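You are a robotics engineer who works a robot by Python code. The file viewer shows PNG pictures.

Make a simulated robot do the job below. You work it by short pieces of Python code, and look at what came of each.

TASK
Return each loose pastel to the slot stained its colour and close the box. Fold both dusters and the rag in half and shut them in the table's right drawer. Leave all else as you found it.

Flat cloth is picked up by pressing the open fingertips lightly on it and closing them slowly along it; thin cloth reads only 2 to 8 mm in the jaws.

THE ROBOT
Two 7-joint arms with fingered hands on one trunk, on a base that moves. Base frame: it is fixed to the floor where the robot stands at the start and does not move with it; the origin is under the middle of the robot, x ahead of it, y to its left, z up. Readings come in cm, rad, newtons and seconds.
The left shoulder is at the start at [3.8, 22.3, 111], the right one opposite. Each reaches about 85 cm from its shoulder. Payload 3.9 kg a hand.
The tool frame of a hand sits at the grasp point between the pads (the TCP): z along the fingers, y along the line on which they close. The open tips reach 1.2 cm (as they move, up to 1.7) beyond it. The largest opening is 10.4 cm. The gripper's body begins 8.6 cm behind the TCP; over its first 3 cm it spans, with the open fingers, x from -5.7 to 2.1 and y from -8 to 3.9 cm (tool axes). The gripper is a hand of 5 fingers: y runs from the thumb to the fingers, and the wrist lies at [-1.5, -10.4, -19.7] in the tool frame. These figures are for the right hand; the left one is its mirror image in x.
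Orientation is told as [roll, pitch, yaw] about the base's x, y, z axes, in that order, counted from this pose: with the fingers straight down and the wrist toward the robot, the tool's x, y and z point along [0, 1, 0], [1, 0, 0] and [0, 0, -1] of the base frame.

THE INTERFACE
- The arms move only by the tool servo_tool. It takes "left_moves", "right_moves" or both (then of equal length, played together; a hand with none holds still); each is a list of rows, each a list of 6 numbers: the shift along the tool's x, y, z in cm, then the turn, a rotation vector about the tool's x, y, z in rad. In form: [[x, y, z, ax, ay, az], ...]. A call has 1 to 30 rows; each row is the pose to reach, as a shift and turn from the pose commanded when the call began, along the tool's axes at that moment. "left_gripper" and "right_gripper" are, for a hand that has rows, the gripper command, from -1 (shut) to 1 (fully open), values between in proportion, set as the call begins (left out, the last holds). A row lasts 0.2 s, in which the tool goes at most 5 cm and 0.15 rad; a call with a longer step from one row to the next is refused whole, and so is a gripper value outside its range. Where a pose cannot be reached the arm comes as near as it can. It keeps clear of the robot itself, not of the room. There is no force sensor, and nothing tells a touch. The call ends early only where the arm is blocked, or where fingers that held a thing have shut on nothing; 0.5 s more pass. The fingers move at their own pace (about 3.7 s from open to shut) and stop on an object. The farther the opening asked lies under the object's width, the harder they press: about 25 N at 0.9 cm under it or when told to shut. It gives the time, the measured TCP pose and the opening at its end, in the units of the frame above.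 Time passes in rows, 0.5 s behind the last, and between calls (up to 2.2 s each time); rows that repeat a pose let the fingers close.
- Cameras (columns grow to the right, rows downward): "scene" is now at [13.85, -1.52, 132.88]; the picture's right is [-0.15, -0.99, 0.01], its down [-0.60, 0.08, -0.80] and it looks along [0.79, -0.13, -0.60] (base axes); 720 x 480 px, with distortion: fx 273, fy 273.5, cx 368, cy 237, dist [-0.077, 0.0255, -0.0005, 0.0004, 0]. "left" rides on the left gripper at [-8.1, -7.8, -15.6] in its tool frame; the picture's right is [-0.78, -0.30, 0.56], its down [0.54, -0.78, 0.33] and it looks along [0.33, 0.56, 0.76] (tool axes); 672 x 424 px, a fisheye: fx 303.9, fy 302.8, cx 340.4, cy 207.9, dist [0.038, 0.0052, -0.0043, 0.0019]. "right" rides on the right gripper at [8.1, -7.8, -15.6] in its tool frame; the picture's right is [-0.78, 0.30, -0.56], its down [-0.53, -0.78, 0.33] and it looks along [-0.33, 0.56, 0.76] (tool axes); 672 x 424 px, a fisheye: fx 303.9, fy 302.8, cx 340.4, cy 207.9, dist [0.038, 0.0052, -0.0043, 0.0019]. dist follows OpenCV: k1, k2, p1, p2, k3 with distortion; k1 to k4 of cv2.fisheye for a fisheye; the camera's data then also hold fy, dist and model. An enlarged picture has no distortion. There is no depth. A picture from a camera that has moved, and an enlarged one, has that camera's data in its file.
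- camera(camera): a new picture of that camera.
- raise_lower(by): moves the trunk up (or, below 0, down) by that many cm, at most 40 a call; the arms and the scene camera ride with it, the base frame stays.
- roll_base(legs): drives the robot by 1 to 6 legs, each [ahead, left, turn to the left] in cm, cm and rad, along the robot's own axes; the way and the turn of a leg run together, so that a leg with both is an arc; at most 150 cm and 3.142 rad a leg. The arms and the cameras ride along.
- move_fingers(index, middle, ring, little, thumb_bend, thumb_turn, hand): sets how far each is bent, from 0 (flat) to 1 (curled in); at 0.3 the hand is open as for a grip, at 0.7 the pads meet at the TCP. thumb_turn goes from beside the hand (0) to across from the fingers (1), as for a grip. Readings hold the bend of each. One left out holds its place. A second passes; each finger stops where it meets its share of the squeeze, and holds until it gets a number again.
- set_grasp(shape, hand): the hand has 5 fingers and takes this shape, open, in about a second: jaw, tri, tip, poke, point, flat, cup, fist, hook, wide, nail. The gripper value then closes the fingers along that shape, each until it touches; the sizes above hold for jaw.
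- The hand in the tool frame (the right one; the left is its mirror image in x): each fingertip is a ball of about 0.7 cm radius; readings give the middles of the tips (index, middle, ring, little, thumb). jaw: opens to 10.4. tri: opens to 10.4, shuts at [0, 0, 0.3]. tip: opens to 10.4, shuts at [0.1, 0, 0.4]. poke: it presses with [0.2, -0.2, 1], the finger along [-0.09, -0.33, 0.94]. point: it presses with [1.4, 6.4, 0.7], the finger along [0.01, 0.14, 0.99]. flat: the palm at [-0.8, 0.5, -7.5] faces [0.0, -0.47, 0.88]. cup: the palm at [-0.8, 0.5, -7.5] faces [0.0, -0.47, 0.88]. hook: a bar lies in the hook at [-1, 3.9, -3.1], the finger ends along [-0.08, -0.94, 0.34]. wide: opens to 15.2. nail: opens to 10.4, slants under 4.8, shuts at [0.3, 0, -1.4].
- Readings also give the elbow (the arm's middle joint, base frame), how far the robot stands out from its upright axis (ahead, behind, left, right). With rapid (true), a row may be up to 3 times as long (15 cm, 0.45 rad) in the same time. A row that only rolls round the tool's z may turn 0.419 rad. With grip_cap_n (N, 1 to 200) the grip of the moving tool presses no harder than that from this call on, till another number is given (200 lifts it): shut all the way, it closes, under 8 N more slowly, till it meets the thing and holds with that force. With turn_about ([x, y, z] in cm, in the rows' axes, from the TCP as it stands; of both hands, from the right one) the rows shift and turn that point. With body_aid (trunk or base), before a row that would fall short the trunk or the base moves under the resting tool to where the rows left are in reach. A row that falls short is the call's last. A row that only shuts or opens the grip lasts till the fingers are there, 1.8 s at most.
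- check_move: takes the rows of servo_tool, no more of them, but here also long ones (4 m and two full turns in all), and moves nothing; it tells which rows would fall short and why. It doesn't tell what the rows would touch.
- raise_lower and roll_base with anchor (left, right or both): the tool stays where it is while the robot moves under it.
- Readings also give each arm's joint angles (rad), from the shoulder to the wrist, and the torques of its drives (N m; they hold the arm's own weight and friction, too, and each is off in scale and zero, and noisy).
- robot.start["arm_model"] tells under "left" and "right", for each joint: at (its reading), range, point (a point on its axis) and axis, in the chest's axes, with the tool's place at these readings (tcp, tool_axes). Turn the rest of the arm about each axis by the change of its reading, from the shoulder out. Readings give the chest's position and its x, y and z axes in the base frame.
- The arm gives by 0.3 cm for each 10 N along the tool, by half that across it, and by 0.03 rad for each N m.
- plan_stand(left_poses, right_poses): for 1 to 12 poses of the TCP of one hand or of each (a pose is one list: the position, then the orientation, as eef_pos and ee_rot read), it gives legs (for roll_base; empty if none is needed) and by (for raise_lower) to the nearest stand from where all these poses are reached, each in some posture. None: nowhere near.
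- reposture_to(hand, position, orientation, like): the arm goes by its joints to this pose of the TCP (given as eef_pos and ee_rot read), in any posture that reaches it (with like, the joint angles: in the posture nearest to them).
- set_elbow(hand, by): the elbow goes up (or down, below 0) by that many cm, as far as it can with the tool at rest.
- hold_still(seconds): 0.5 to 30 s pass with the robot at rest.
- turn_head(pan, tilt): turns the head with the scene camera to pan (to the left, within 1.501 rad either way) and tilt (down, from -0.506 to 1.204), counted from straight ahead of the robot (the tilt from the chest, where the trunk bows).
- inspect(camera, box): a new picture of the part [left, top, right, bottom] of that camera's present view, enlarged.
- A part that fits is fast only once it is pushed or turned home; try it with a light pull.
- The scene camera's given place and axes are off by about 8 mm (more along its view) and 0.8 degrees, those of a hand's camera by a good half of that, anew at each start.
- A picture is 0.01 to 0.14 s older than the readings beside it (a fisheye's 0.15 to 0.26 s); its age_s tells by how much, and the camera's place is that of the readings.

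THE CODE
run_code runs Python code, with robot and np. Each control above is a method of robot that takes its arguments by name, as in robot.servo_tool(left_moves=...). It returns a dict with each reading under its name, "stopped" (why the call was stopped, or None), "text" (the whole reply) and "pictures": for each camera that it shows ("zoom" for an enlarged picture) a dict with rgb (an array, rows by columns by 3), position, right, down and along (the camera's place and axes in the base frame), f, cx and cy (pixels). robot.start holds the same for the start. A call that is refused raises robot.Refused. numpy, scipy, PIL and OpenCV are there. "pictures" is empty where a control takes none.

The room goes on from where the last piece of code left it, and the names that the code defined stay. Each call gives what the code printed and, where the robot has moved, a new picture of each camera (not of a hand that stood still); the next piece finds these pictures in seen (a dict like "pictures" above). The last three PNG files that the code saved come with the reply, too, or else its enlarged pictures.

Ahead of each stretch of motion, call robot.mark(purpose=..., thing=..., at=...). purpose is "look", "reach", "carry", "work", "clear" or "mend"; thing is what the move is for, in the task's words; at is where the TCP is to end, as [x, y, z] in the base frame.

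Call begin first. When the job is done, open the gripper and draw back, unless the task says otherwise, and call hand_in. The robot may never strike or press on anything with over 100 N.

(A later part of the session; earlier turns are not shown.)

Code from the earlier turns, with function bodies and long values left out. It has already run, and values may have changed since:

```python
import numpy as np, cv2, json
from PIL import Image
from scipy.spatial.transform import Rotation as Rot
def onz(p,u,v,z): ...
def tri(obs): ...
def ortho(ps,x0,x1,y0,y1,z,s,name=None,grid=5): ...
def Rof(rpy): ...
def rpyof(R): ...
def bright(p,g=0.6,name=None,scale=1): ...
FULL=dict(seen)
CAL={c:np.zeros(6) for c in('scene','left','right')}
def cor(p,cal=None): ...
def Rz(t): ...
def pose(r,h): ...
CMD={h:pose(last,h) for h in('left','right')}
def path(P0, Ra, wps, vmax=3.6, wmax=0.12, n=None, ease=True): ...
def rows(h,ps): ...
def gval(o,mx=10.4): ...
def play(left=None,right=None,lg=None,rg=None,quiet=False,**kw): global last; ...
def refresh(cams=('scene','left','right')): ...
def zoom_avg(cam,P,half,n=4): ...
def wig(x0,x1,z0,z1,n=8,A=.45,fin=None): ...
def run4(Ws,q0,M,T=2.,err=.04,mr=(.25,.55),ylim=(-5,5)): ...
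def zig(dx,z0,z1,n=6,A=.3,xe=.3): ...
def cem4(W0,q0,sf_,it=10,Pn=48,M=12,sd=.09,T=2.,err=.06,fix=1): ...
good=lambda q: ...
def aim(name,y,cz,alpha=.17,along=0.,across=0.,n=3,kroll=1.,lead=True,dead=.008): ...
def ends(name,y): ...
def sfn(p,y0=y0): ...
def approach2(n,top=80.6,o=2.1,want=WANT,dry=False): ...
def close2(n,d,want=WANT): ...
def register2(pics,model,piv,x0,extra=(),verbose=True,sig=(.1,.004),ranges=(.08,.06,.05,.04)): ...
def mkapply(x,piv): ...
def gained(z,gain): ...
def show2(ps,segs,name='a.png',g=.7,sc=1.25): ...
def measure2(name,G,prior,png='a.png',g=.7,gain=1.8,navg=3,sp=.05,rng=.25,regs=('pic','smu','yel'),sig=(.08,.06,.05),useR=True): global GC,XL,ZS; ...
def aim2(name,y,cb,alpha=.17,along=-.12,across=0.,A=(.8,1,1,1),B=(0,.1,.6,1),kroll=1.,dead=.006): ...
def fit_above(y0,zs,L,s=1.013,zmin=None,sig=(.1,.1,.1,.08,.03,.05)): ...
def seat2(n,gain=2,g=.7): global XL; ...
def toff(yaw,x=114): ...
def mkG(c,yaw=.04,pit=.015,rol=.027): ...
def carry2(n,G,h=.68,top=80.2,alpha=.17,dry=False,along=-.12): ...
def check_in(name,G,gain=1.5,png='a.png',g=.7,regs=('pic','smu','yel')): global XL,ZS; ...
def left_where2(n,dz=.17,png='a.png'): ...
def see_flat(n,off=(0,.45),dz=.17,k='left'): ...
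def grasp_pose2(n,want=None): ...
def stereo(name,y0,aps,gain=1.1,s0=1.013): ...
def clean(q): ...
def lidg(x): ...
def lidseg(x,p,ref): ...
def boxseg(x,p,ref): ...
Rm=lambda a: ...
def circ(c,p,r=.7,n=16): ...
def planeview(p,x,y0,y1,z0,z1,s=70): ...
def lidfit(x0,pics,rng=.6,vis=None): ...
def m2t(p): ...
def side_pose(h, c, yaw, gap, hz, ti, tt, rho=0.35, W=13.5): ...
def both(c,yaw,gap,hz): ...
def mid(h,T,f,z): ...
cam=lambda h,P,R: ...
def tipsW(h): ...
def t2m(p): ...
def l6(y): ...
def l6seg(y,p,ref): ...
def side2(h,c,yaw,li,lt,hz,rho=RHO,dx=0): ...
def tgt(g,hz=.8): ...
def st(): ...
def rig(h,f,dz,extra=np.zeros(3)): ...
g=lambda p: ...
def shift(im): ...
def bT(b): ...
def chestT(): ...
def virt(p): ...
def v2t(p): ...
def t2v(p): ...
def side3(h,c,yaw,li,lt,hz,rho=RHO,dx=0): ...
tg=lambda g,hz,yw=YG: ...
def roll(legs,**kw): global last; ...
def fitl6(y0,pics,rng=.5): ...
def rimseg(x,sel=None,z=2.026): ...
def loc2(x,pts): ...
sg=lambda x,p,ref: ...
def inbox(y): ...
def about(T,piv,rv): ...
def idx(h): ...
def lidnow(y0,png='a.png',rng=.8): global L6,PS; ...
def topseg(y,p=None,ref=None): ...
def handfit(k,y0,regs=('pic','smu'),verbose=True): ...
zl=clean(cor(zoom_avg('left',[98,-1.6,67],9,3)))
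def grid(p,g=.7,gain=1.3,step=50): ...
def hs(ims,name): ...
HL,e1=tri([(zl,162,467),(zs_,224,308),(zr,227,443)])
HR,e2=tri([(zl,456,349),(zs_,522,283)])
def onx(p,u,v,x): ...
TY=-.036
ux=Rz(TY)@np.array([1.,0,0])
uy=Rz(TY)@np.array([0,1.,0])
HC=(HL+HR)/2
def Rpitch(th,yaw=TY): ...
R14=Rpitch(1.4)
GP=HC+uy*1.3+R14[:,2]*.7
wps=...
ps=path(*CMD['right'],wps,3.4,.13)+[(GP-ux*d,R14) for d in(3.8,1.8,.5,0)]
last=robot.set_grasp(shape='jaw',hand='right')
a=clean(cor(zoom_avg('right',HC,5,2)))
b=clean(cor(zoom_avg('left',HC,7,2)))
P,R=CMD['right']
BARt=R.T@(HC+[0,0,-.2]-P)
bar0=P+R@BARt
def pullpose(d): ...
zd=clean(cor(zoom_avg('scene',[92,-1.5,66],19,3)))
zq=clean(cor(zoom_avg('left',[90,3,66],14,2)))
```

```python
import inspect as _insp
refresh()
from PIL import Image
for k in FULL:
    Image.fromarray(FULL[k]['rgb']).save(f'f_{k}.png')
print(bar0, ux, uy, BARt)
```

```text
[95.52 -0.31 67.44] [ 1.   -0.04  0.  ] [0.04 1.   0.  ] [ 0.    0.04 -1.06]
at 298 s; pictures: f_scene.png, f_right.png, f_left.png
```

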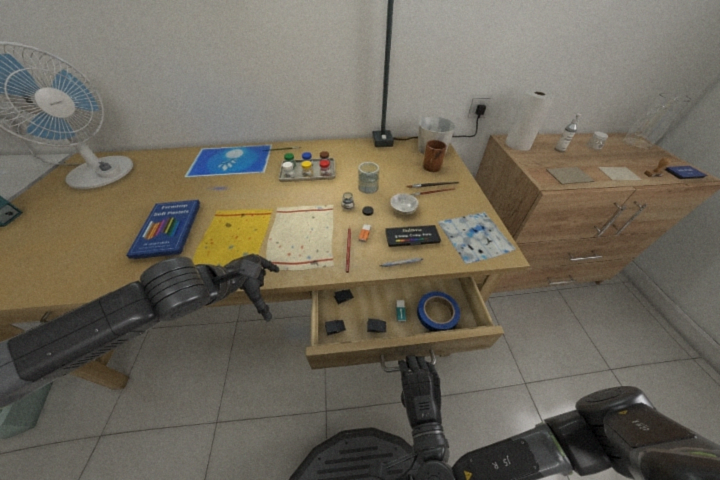

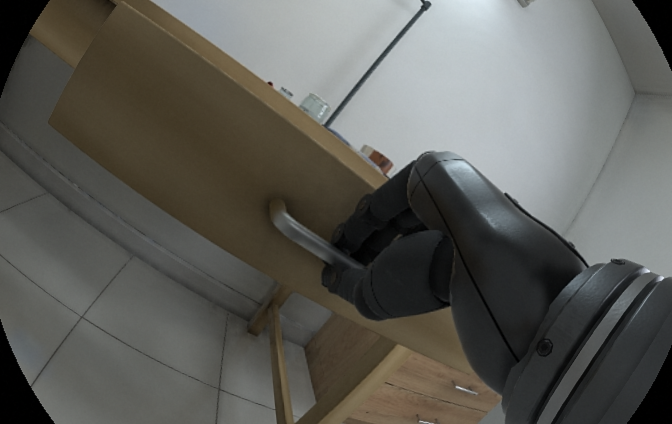

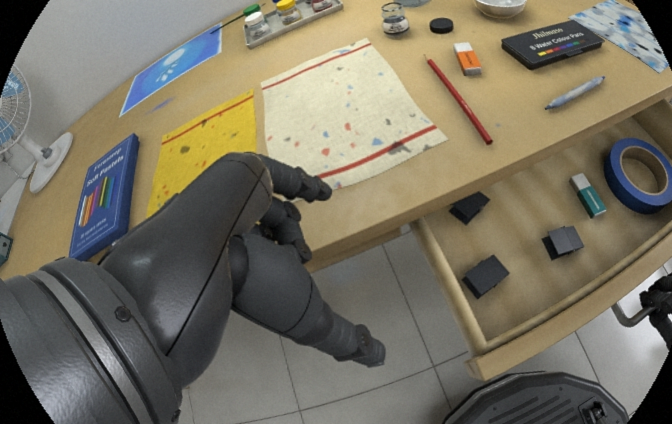

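```python
zd=zoom_avg('scene',[88,-2,66],19,4)
Image.fromarray(np.clip(gained(zd)['rgb'] if isinstance(gained(zd),dict) else gained(zd),0,255).astype(np.uint8)).save('zd.png')
zl=zoom_avg('left',[88,0,65],16,3)
Image.fromarray(np.clip(zl['rgb'],0,255).astype(np.uint8)).save('zl.png')
print(zd['rgb'].shape, zl['rgb'].shape)
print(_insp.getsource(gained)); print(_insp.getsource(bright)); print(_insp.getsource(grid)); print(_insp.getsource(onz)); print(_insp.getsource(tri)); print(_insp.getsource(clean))
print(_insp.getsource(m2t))
```

```text
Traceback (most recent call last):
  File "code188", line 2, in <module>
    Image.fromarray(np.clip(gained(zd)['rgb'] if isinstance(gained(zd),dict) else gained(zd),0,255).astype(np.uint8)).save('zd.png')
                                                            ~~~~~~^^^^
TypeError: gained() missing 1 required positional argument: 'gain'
at 298 s; pictures: 2149_zoom.png, 2150_zoom.png, 2151_zoom.png
```

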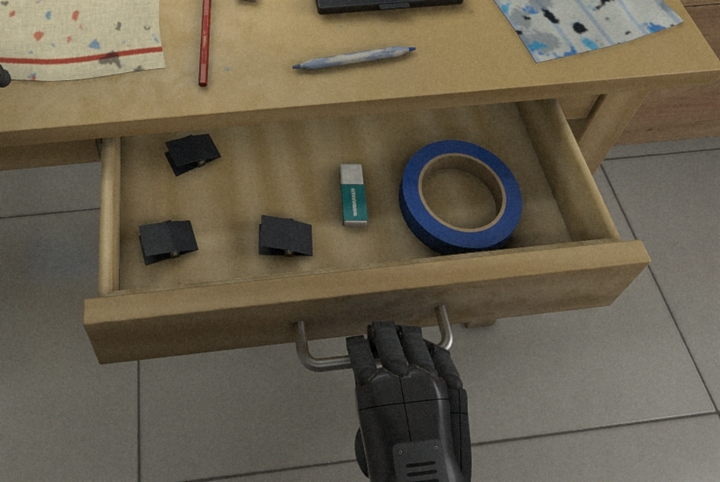

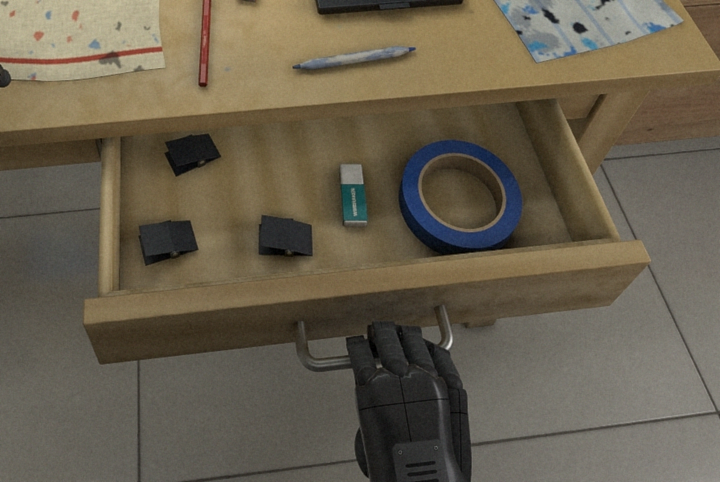

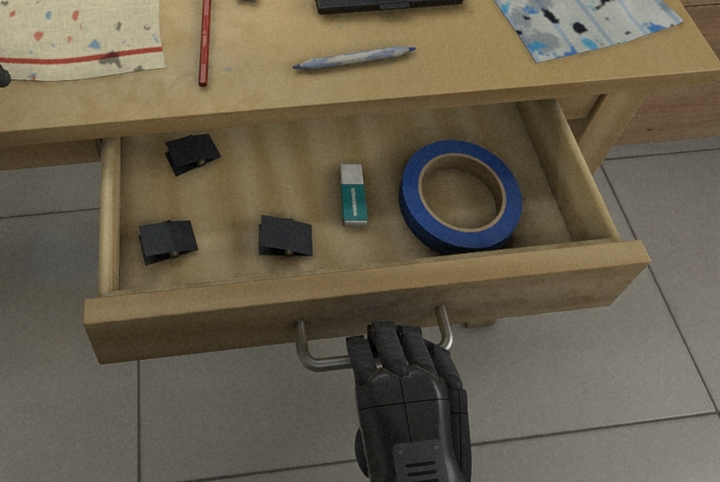

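```python
print(CAL)
zd=zoom_avg('scene',[88,-2,66],19,4)
zl=zoom_avg('left',[88,0,65],16,3)
print(zd['rgb'].shape, zl['rgb'].shape)
Image.fromarray(np.clip(zl['rgb'],0,255).astype(np.uint8)).save('zl.png')
ortho([cor(zd)],72,104,-28,26,64.5,20,'o1.png')
ortho([cor(zl)],72,104,-28,26,64.5,20,'o2.png')
```

```text
{'scene': array([-0.28,  0.34, -0.73, -0.  ,  0.01, -0.01]), 'left': array([ 0.23, -0.11, -0.24, -0.01,  0.  ,  0.  ]), 'right': array([-0.09, -0.2 ,  0.16, -0.  , -0.  , -0.  ])}
(482, 720, 3) (672, 672, 3)
at 298 s; pictures: zl.png, o1.png, o2.png
```

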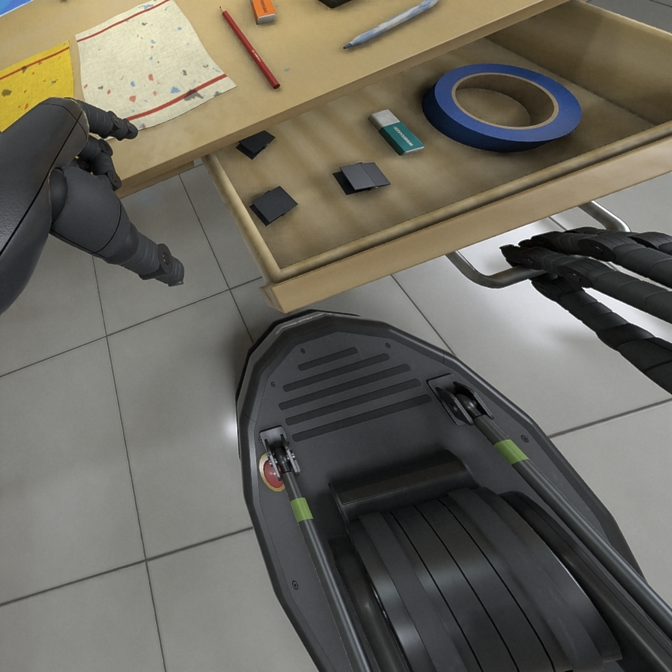

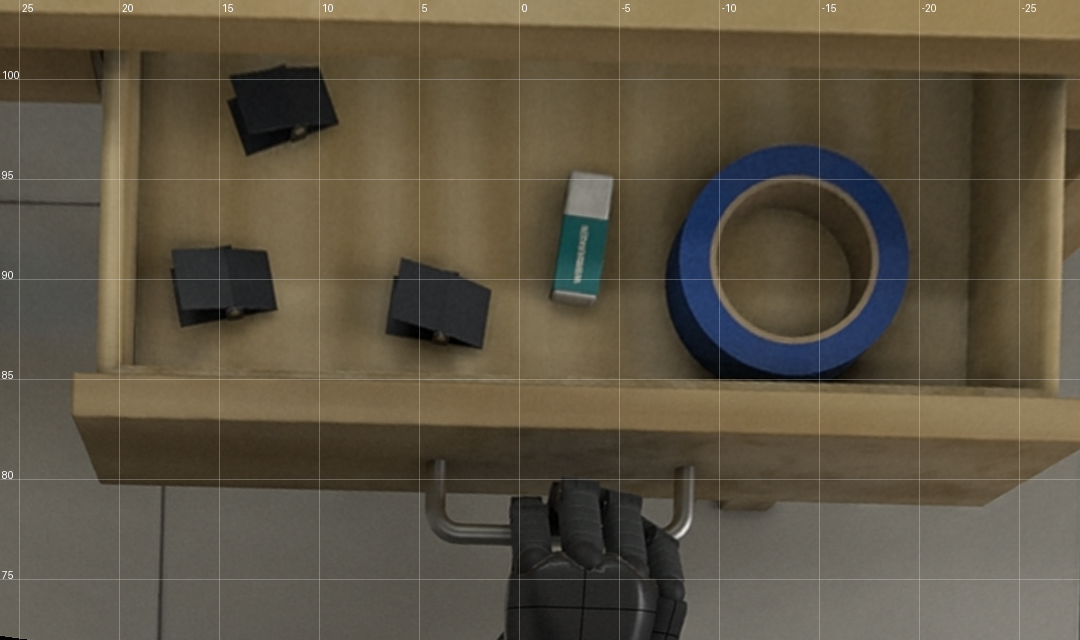

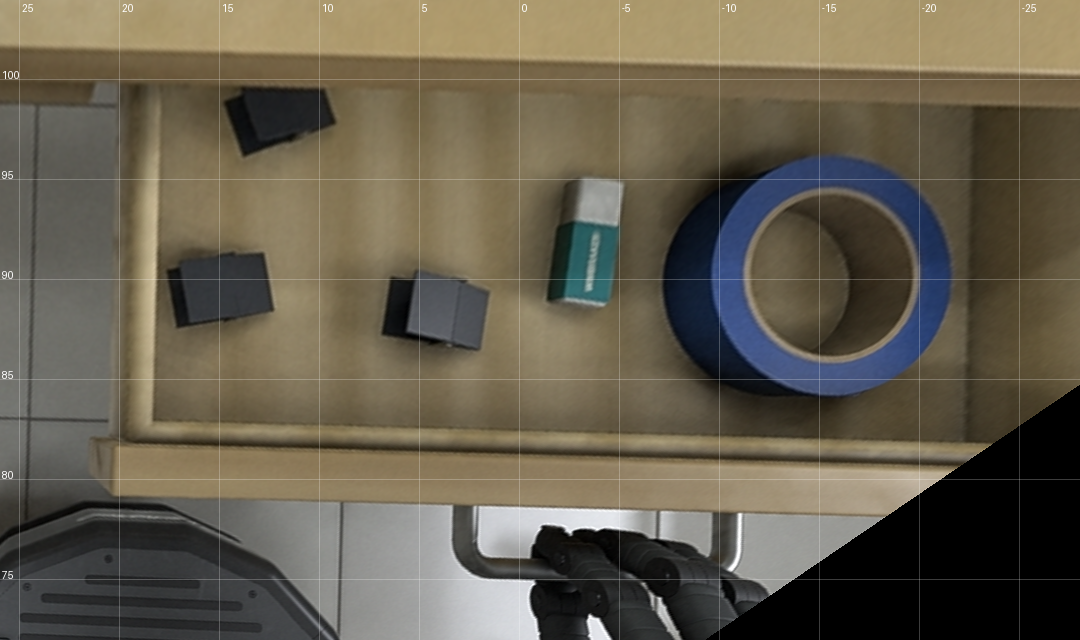

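```python
import os,glob
fs=sorted(glob.glob('*.png'),key=os.path.getmtime); print(len(fs),fs[-40:])
for h in ['right']:
    for j in robot.start['arm_model'][h]['joints'] if 'joints' in robot.start['arm_model'][h] else []: print(j)
print(robot.start['arm_model']['right'].keys() if isinstance(robot.start['arm_model']['right'],dict) else robot.start['arm_model']['right'])
print(CMD['right'], pullpose(20))
for d in (28,32,36):
    ps=[pullpose(x) for x in np.linspace(21,d,8)]
    print(d, robot.check_move(right_moves=rows('right',ps))['text'])
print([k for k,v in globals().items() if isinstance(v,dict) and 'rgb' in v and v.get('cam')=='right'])
```

```text
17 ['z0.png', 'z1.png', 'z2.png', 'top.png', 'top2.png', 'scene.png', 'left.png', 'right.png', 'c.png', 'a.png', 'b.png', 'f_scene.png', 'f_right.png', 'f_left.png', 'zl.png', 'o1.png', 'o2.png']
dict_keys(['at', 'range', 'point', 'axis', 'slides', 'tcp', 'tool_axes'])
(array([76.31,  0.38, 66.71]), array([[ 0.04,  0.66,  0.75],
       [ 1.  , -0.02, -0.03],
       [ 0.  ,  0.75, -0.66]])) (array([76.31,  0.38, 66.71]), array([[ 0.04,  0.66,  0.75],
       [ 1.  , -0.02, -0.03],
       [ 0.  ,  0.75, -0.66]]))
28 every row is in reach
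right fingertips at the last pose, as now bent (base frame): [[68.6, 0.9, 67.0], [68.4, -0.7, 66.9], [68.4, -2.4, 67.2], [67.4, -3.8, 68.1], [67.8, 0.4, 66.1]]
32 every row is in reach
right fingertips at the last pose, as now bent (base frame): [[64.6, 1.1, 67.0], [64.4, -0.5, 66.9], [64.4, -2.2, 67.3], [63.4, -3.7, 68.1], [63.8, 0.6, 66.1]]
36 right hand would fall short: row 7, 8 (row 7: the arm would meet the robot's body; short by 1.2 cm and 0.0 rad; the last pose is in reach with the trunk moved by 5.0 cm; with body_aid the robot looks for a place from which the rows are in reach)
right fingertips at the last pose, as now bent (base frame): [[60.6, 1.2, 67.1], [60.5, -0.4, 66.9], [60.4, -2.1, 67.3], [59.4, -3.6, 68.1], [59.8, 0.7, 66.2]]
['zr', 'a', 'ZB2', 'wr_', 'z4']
at 298 s; pictures: scene
```

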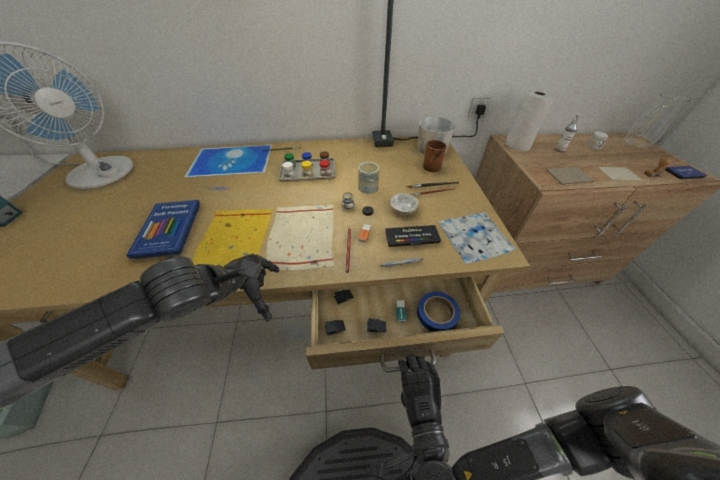

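```python
for k in ['zr','a','ZB2','wr_','z4']:
    p=globals()[k]; print(k,p['position'],p['along'],np.asarray(p['rgb']).shape)
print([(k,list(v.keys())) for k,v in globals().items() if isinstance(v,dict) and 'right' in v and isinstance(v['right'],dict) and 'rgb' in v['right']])
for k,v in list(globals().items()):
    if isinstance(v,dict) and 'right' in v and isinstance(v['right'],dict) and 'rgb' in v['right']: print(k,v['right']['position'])
Image.fromarray(bright(FULL['right'],.6,scale=2)).save('a.png')
Image.fromarray(bright(globals()['zr'],.6,scale=1)).save('b.png')
```

```text
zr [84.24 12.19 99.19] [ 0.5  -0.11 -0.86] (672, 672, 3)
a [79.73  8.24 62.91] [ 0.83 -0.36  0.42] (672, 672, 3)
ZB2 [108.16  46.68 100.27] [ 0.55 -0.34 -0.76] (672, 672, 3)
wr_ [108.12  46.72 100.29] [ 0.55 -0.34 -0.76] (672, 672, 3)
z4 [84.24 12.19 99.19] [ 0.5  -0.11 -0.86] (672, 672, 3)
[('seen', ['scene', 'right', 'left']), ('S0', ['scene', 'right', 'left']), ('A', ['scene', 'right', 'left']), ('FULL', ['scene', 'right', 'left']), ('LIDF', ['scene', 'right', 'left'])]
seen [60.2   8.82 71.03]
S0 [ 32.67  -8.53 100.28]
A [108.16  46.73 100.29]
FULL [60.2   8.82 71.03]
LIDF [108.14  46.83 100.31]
at 298 s; pictures: a.png, b.png
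```

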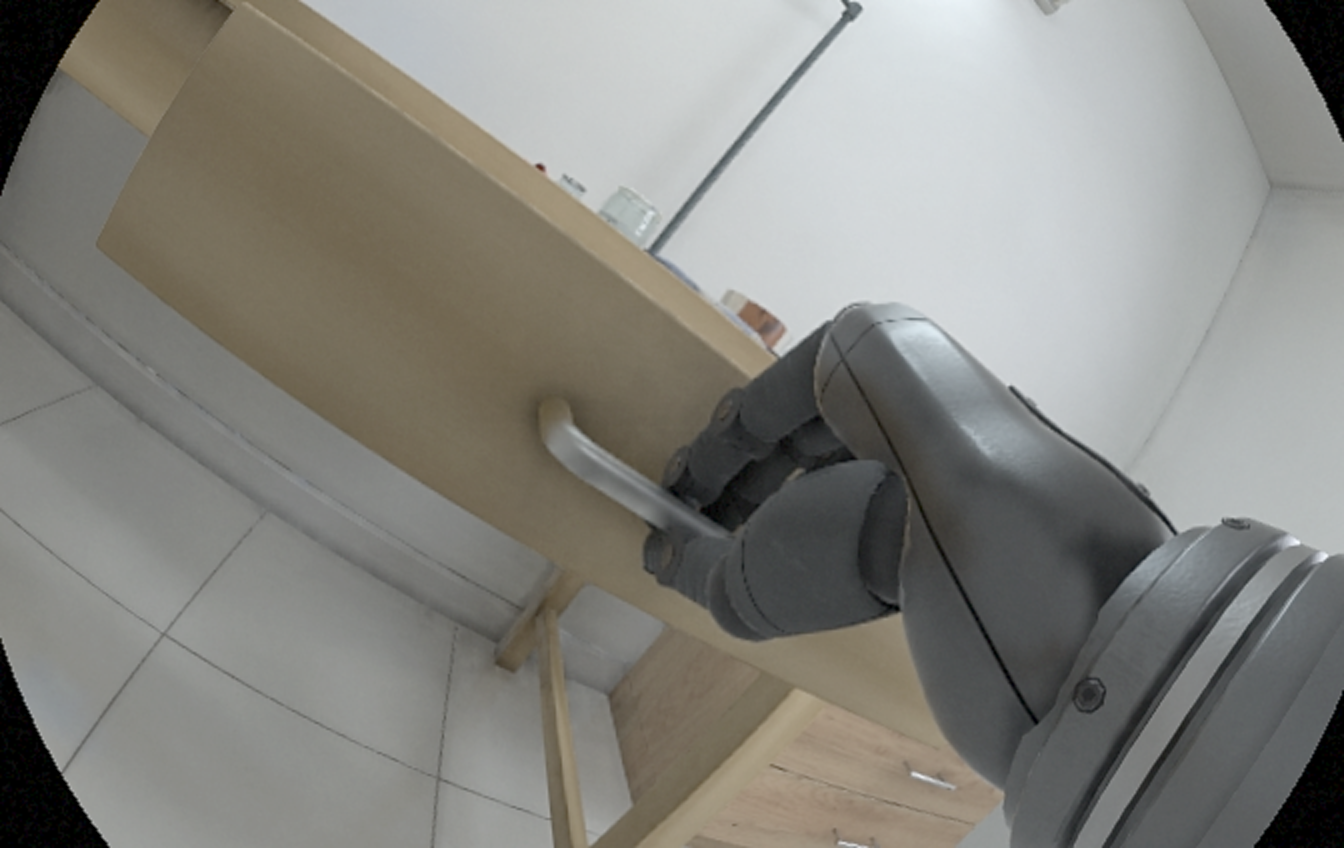

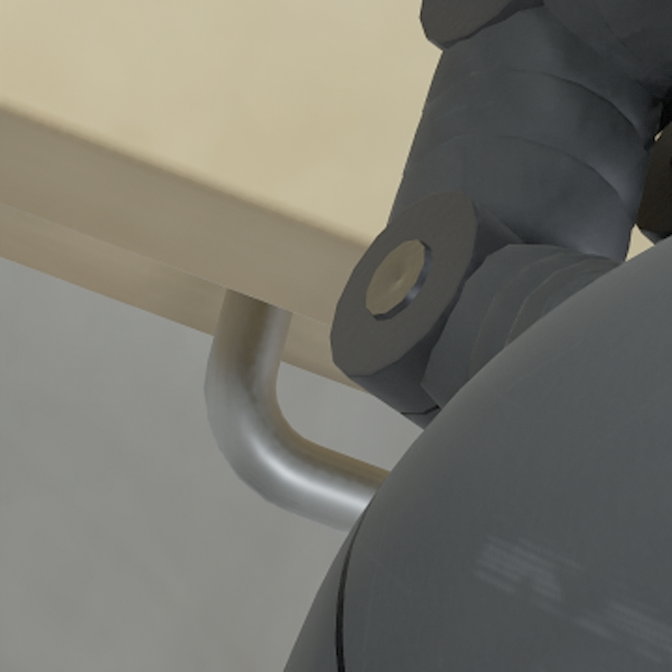

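```python
Image.fromarray(bright(globals()['a'],.6,scale=1.5)).save('b.png'); print(globals()['a']['f'])
```

```text
1189.0
at 298 s; pictures: b.png
```

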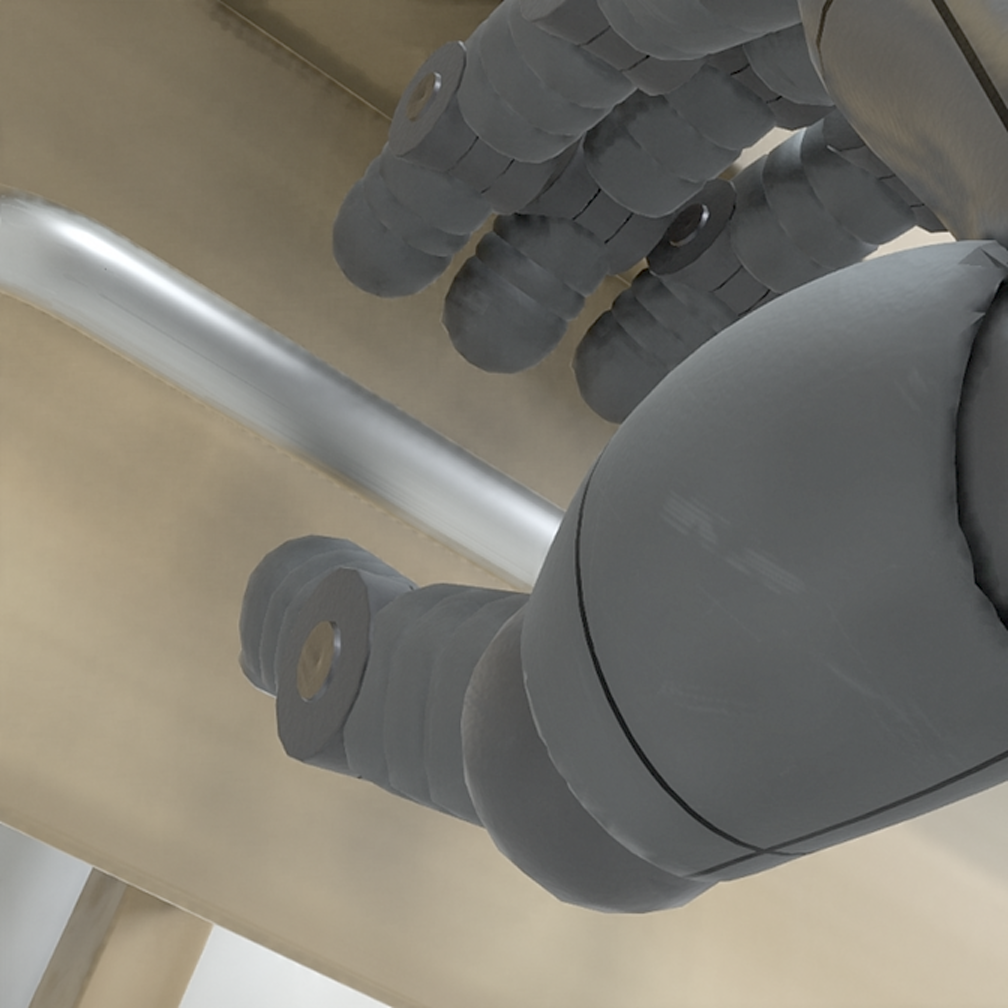

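```python
sl=np.array([np.cos(-.022),np.sin(-.022),0])
P20,R20=pullpose(20); P20=P20+np.array([0,-.35,0])
def pull2(d): return (P20-sl*(d-20),R20)
robot.mark(purpose='work',thing="table's right drawer",at=[float(v) for v in pull2(30)[0]])
dnow=20
for d1 in (24.5,27.5,30):
    n=int(np.ceil((d1-dnow)/1.0))
    r=play(right=[pull2(x) for x in np.linspace(dnow,d1,n+1)[1:]])
    e=pose(r,'right')[0]-pull2(d1)[0]; print(d1,e,r['right_joint torques'],r['right_fingertips'])
    dnow=d1
    if r['stopped'] or e[0]>.75 or r['right_opening']>.3: break
```

```text
right at [72.19 -0.   66.88] rpy [-0.035, -0.855, -0.005] err [ 0.38 -0.13  0.17] [-0.023, -0.005, 0.005] open 0.0 elb [54.8, -27.9, 84.7] t 299.1
24.5 [ 0.38 -0.13  0.17] [-0.98, 4.41, -0.92, 6.04, -0.89, -1.93, 0.32] [[0.66, 0.38, 0.36], [-1.15, 0.24, 0.31], [-2.89, 0.54, -0.03], [-4.28, 0.5, -1.19], [0.1, -0.83, 0.3]]
right at [69.18  0.06 66.88] rpy [-0.033, -0.853, -0.005] err [ 0.37 -0.14  0.17] [-0.022, -0.003, 0.006] open 0.0 elb [51.8, -28.1, 84.3] t 300.2
27.5 [ 0.37 -0.14  0.17] [-3.84, 4.64, -1.69, 5.55, -0.91, -2.59, 0.33] [[0.66, 0.38, 0.36], [-1.15, 0.24, 0.31], [-2.89, 0.54, -0.03], [-4.22, 0.5, -1.25], [0.1, -0.83, 0.3]]
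right at [66.62  0.14 66.9 ] rpy [-0.038, -0.855, 0.0] err [ 0.31 -0.11  0.19] [-0.025, -0.005, 0.007] open 0.0 elb [49.3, -28.2, 84.0] t 301.2
30 [ 0.31 -0.11  0.19] [-4.94, 6.02, -2.41, 5.48, -0.85, -2.62, 0.51] [[0.77, 0.35, 0.3], [-1.15, 0.24, 0.31], [-2.89, 0.54, -0.03], [-4.27, 0.56, -1.13], [0.1, -0.83, 0.3]]
at 301 s; pictures: scene, right
```

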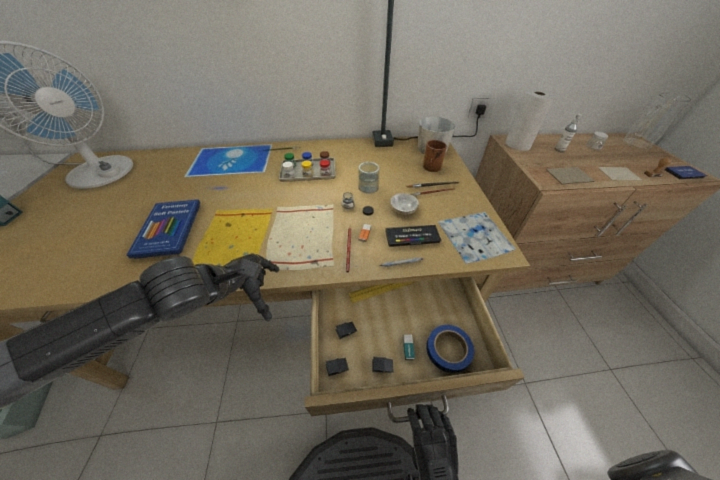

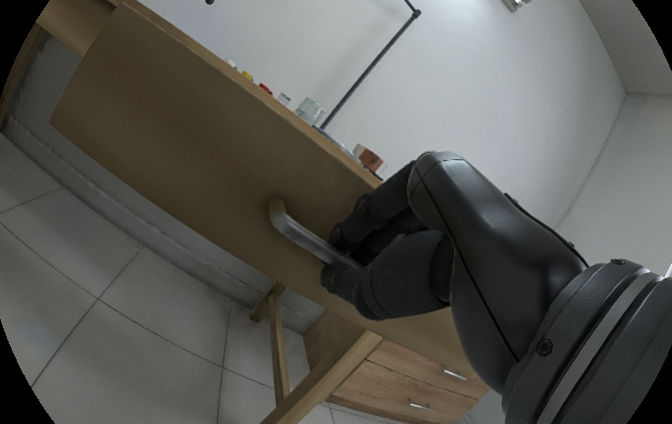

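```python
refresh()
zd=zoom_avg('scene',[85,-2,66],21,4)
Image.fromarray(bright(zd,.75,scale=1.8)).save('a.png')
ortho([gained(cor(zd),1.4)],62,106,-28,26,64.5,20,'o1.png')
print(last['text'])
```

```text
time: 301.2
left_eef_pos: [91.3, 27.7, 81.37]
left_ee_rot: [-0.333, 0.004, -0.024]
left_opening: 10.27
left_shape: fingers
left_bend: [0.3, 0.93, 0.95, 0.96, 0.33, 0.97]
left_fingertips: [[-0.39, 5.74, 0.28], [0.92, -0.42, -4.75], [2.56, -0.68, -5.54], [3.57, -0.82, -6.19], [0.02, -5.95, 0.2]]
left_joint angles: [0.881, 1.023, -1.061, 2.18, 0.688, -1.079, 1.274]
left_joint torques: [10.65, 5.51, 5.91, 3.0, -0.48, 0.65, 0.02]
left_elbow: [65.2, 61.5, 98.6]
right_eef_pos: [66.62, 0.14, 66.9]
right_ee_rot: [-0.038, -0.855, 0.0]
right_opening: 0.0
right_shape: jaw
right_bend: [0.71, 0.71, 0.71, 0.71, 0.7, 1.0]
right_fingertips: [[0.77, 0.35, 0.3], [-1.15, 0.24, 0.31], [-2.89, 0.54, -0.03], [-4.27, 0.56, -1.13], [0.1, -0.83, 0.3]]
right_joint angles: [0.173, 0.663, -1.796, 1.894, -1.508, -1.724, 1.904]
right_joint torques: [-4.94, 6.02, -2.41, 5.48, -0.85, -2.62, 0.51]
right_elbow: [49.3, -28.2, 84.0]
right joints allow a turn about the tool's z of: [0.349, -4.363]
trunk travel left (down, up): [-23.0, 16.2]
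robot x, y, heading: [45.5, 12.8, -0.036]
stands out: [52.0, 40.0, 57.0, 48.0]
chest position: [45.49, 13.12, 111.33]
chest axes: [[0.9945, -0.0411, -0.0965], [0.0412, 0.9992, -0.0015], [0.0965, -0.0025, 0.9953]]
head pan, tilt: [-0.099, 0.721]
at 301 s; pictures: a.png, o1.png
```

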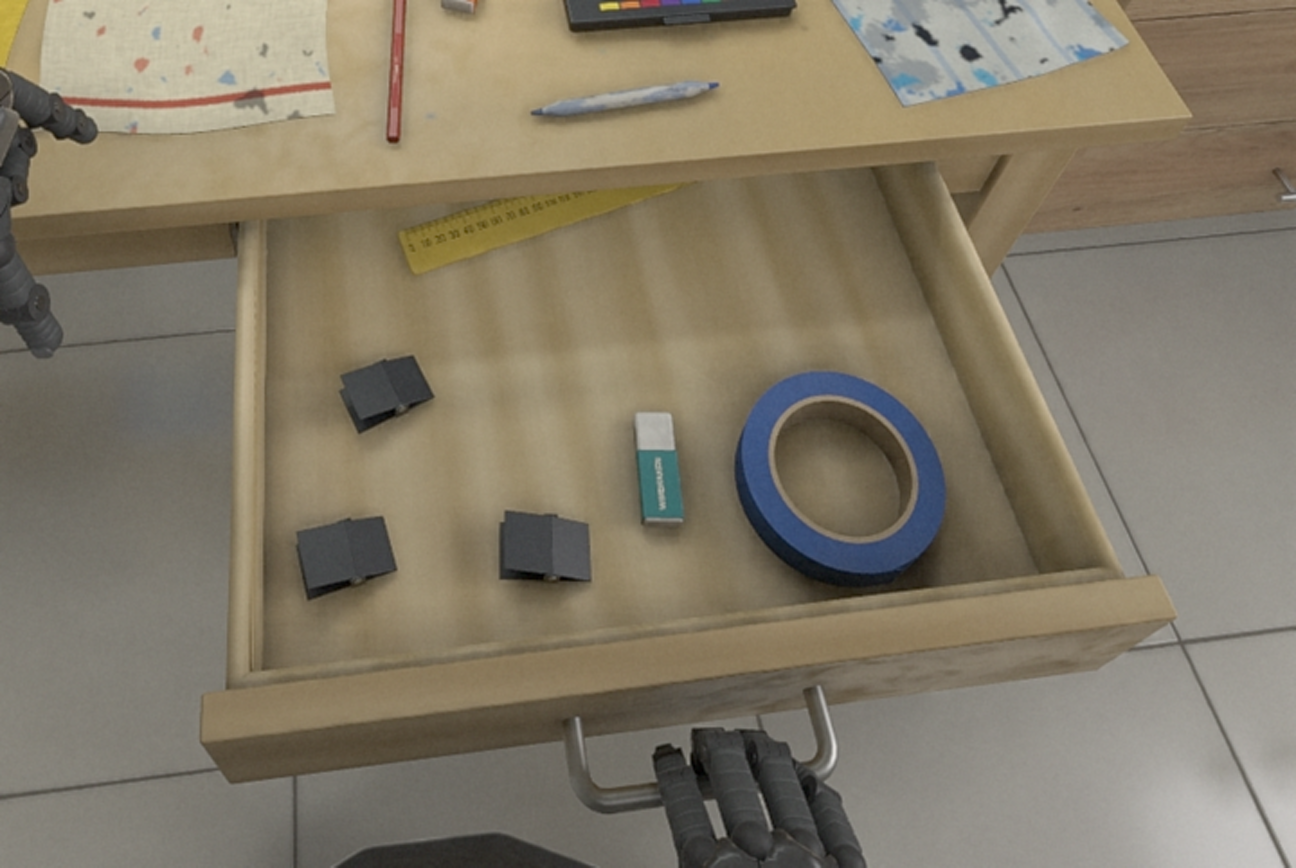

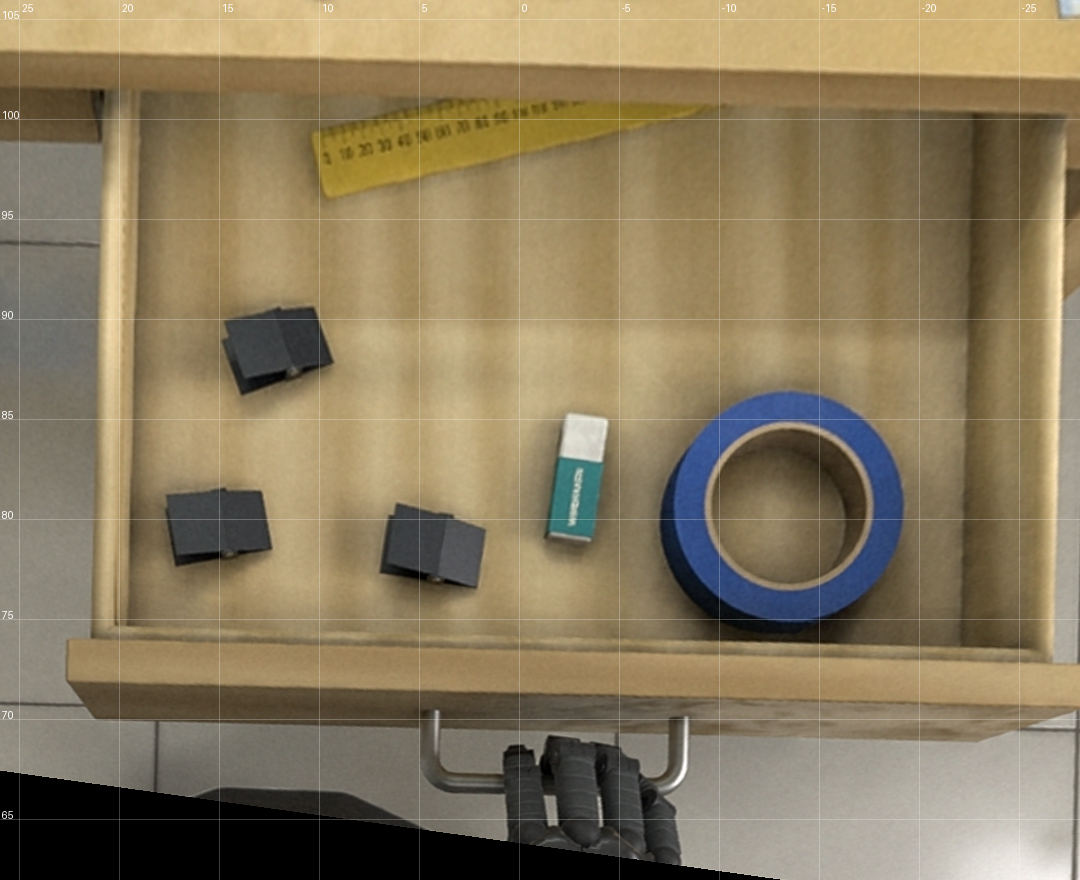

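```python
zs=zoom_avg('scene',[115,31,75.3],22,4)
zl=zoom_avg('left',[115,22,75.3],15,3)
ortho([gained(cor(zs),1.3)],96,134,8,58,75.45,24,'o1.png')
ortho([cor(zl)],96,134,8,46,75.45,24,'o2.png')
zr_=zoom_avg('scene',[108,-27,75.3],14,4)
ortho([gained(cor(zr_),1.3)],93,123,-43,-11,75.45,24,'a.png')
```

```text
at 301 s; pictures: o1.png, o2.png, a.png
```

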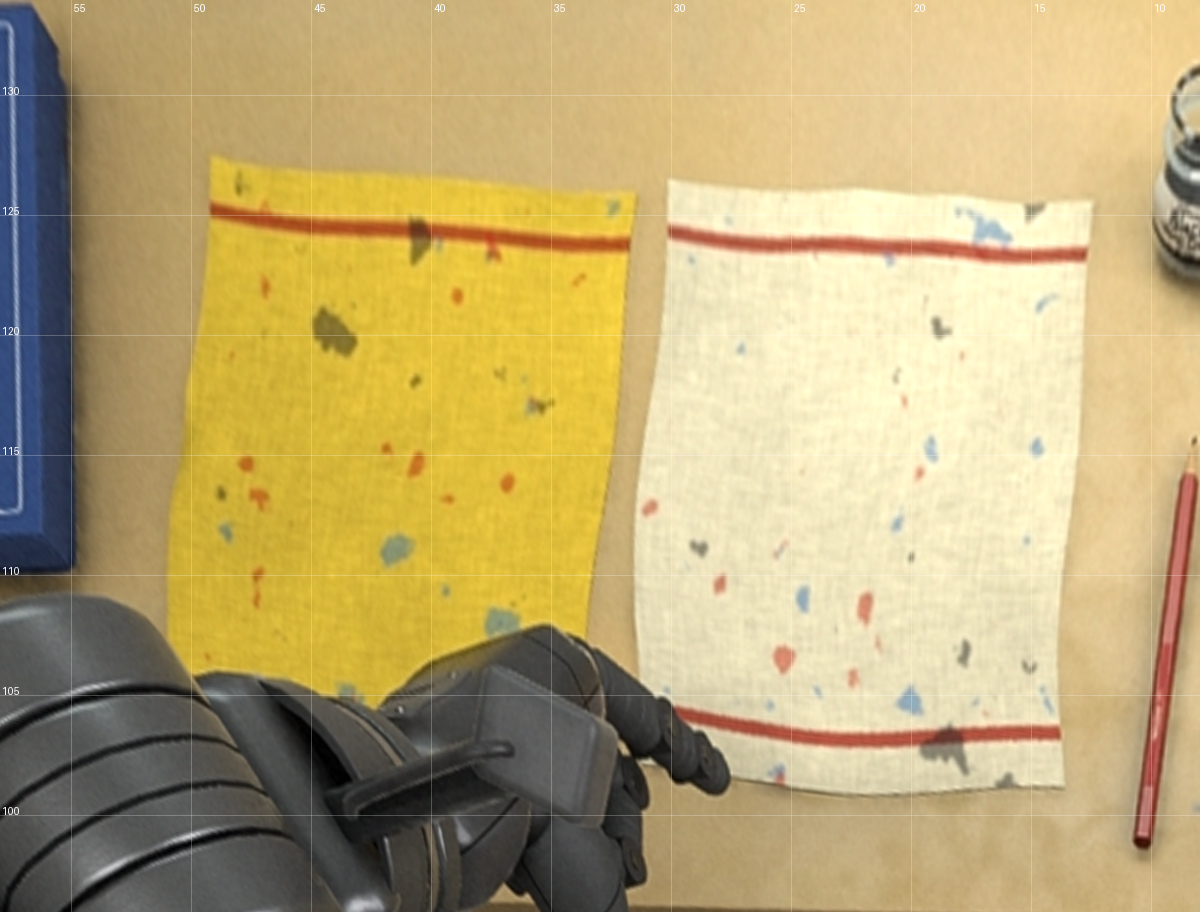

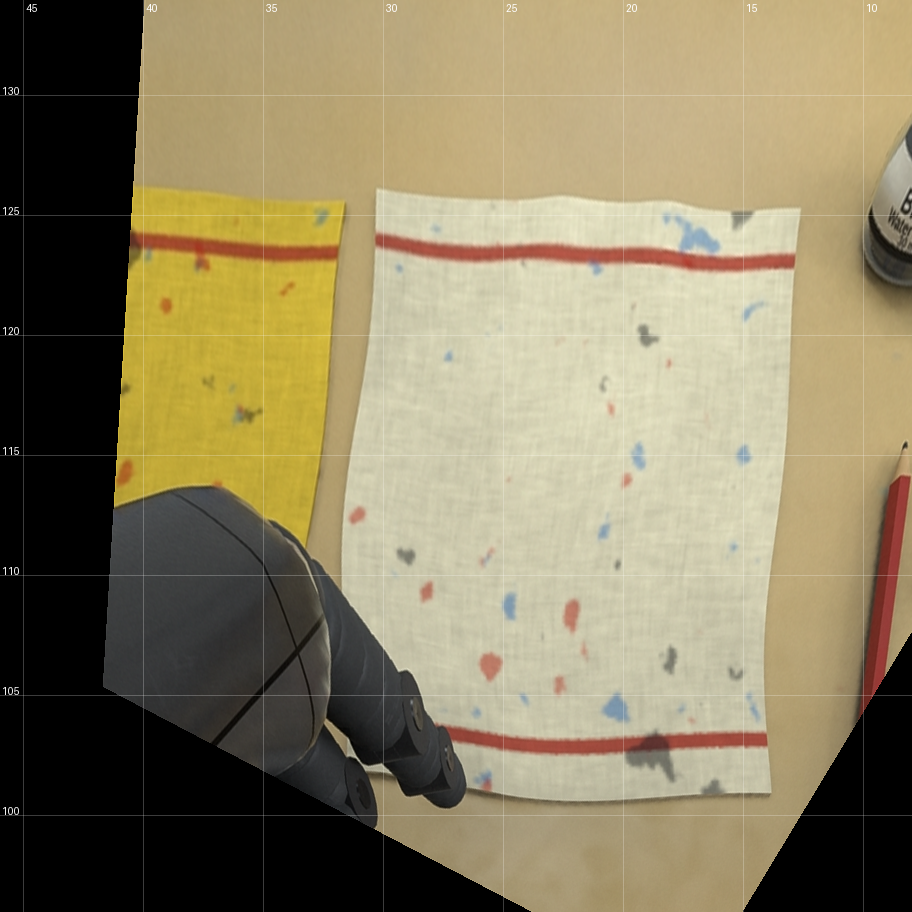

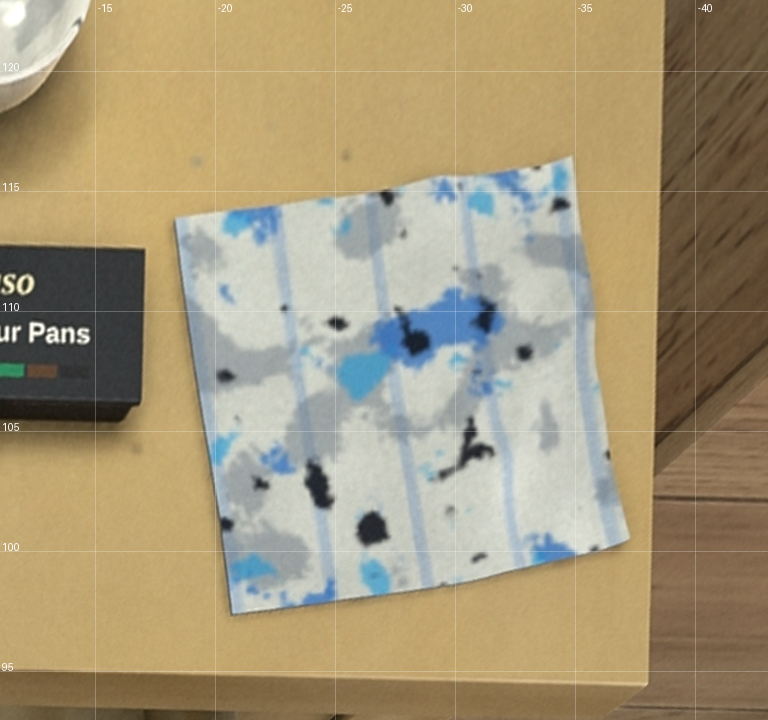

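```python
def RH(h,rho,pitch=0.,yaw=0.):
    # hand rolled outward by rho, fingers pitched forward by pitch (about the crease line), then yawed
    s=-1 if h=='left' else 1
    return Rz(yaw)@Rot.from_rotvec([0,-pitch,0]).as_matrix()@Rof([s*rho,0,0])
def pair(C,s,rho,pitch=0.,yaw=0.):
    C=np.array(C,float); v=Rz(yaw)@np.array([0,s/2,0])
    return {'left':(C+v,RH('left',rho,pitch,yaw)),'right':(C-v,RH('right',rho,pitch,yaw))}
print(rpyof(RH('left',.32,.2,0)),RH('left',.32,.2,0)[:,2],Rpitch(.2)[:,2])
WC=np.array([113.35,22.45,0]); WY=-.05
hov=pair(WC+[0,0,80.5],12.6,.32,0,WY)
P32,_=pull2(32); zt=R20[:,2]
barw=P32+np.array([.3,-.1,.18])+R20@BARt
def relpose(back,th):
    R=Rpitch(th); return (barw-R@(BARt+np.array([0,0,back])),R)
wr=[relpose(0.1,.85),relpose(2.0,.74),(relpose(2.4,.7)[0]+np.array([-.2,0,3.5]),Rpitch(.62)),(np.array([67,1,78.]),RH('right',.05,.45,-.03)),(np.array([88,7,83.]),RH('right',.22,.15,-.04)),hov['right']]
for w in wr: print(np.round(w[0],2),np.round(rpyof(w[1]),2))
pr=path(P32,R20,wr[1:],vmax=4.6,wmax=.13); print(len(pr))
pl=path(*CMD['left'],[hov['left']],n=len(pr))
print(robot.check_move(right_moves=rows('right',[pull2(32)]+pr),left_moves=rows('left',[CMD['left']]+pl))['text'])
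pn=pair(WC+[0,0,76.1],12.6,.32,0,WY)
print(robot.check_move(right_moves=rows('right',[pull2(32)]+pr+[pn['right']]),left_moves=rows('left',[CMD['left']]+pl+[pn['left']]))['text'])
```

```text
[-0.32 -0.2  -0.  ] [ 0.19 -0.31 -0.93] [ 0.2  -0.01 -0.98]
[64.54  0.2  66.96] [-0.   -0.85 -0.04]
[63.18  0.25 68.29] [-0.   -0.74 -0.04]
[62.75  0.26 72.12] [ 0.   -0.62 -0.04]
[67.  1. 78.] [ 0.05 -0.45 -0.03]
[88.  7. 83.] [ 0.22 -0.15 -0.04]
[113.04  16.16  80.5 ] [ 0.32  0.   -0.05]
23
right hand would fall short: row 3, 4, 5, 6, 7, 8, 9, 10, 11, 12, 13, 14, 15, 16, 17, 18, 19, 20, 21, 22, 23, 24 (row 3: the arm would meet the robot's body; short by 0.6 cm and 0.035 rad; another posture of the arm reaches the last pose; with body_aid the robot looks for a place from which the rows are in reach)
left fingertips at the last pose, as now bent (base frame): [[119.4, 28.0, 80.3], [113.3, 31.1, 84.7], [113.1, 32.9, 84.9], [113.1, 34.2, 85.3], [107.6, 29.0, 80.3]]
right fingertips at the last pose, as now bent (base frame): [[113.2, 16.8, 80.5], [113.0, 15.1, 79.9], [113.2, 13.4, 79.6], [113.2, 11.6, 80.2], [112.1, 16.3, 80.3]]
right hand would fall short: row 3, 4, 5, 6, 7, 8, 9, 10, 11, 12, 13, 14, 15, 16, 17, 18, 19, 20, 21, 22, 23, 24, 25 (row 3: the arm would meet the robot's body; short by 0.6 cm and 0.035 rad; another posture of the arm reaches the last pose; with body_aid the robot looks for a place from which the rows are in reach)
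left fingertips at the last pose, as now bent (base frame): [[119.4, 28.0, 76.0], [113.3, 31.1, 80.3], [113.1, 32.9, 80.6], [113.1, 34.2, 80.9], [107.6, 29.0, 75.9]]
right fingertips at the last pose, as now bent (base frame): [[113.2, 16.8, 76.1], [113.0, 15.1, 75.5], [113.2, 13.4, 75.2], [113.1, 11.6, 75.8], [112.1, 16.3, 75.9]]
at 301 s; pictures: scene
```

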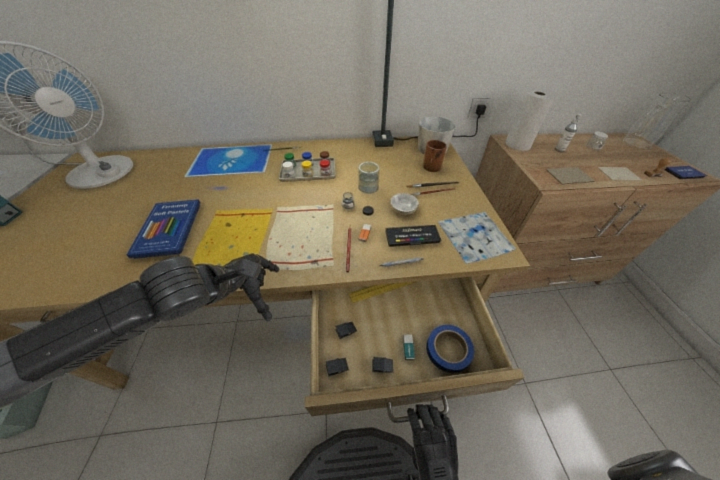

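```python
def plan_release(d):
    global barw
    Pd,_=pull2(d); barw=Pd+np.array([.3,-.1,.18])+R20@BARt
    wr=[relpose(2.0,.76),(relpose(2.4,.7)[0]+np.array([-.2,-.3,3.5]),RH('right',.04,.62,-.02)),(np.array([69.5-(d-30),0,78.]),RH('right',.12,.42,-.03)),(np.array([88,6,83.]),RH('right',.25,.15,-.04)),hov['right']]
    return [pull2(d)]+path(Pd,R20,wr,vmax=4.6,wmax=.13)
for d in (30,31):
    pr=plan_release(d); pl=path(*CMD['left'],[hov['left']],n=len(pr))
    print(d,len(pr),robot.check_move(right_moves=rows('right',pr+[pn['right']]),left_moves=rows('left',pl+[pn['left']]))['text'].split('\n')[0])
print(robot.start['arm_model']['right']['range'])
```

```text
30 23 right hand would fall short: row 3, 4, 5, 6, 7, 8, 9, 10, 11, 12, 13, 14, 15, 16, 17, 18, 19, 20, 21, 22, 23, 24 (row 3: the arm would meet the robot's body; short by 0.7 cm and 0.035 rad; another posture of the arm reaches the last pose; with body_aid the robot looks for a place from which the rows are in reach)
31 24 right hand would fall short: row 3, 4, 5, 6, 7, 8, 9, 10, 11, 12, 13, 14, 15, 16, 17, 18, 19, 20, 21, 22, 23, 24, 25 (row 3: the arm would meet the robot's body; short by 0.7 cm and 0.035 rad; another posture of the arm reaches the last pose; with body_aid the robot looks for a place from which the rows are in reach)
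[[-1.15192, 2.96706], [-0.40143, 2.56563], [-2.56563, 2.56563], [0.03491, 2.51327], [-2.86234, 2.86234], [-2.00713, 2.00713], [-3.00197, 3.00197]]
at 301 s; pictures: scene
```

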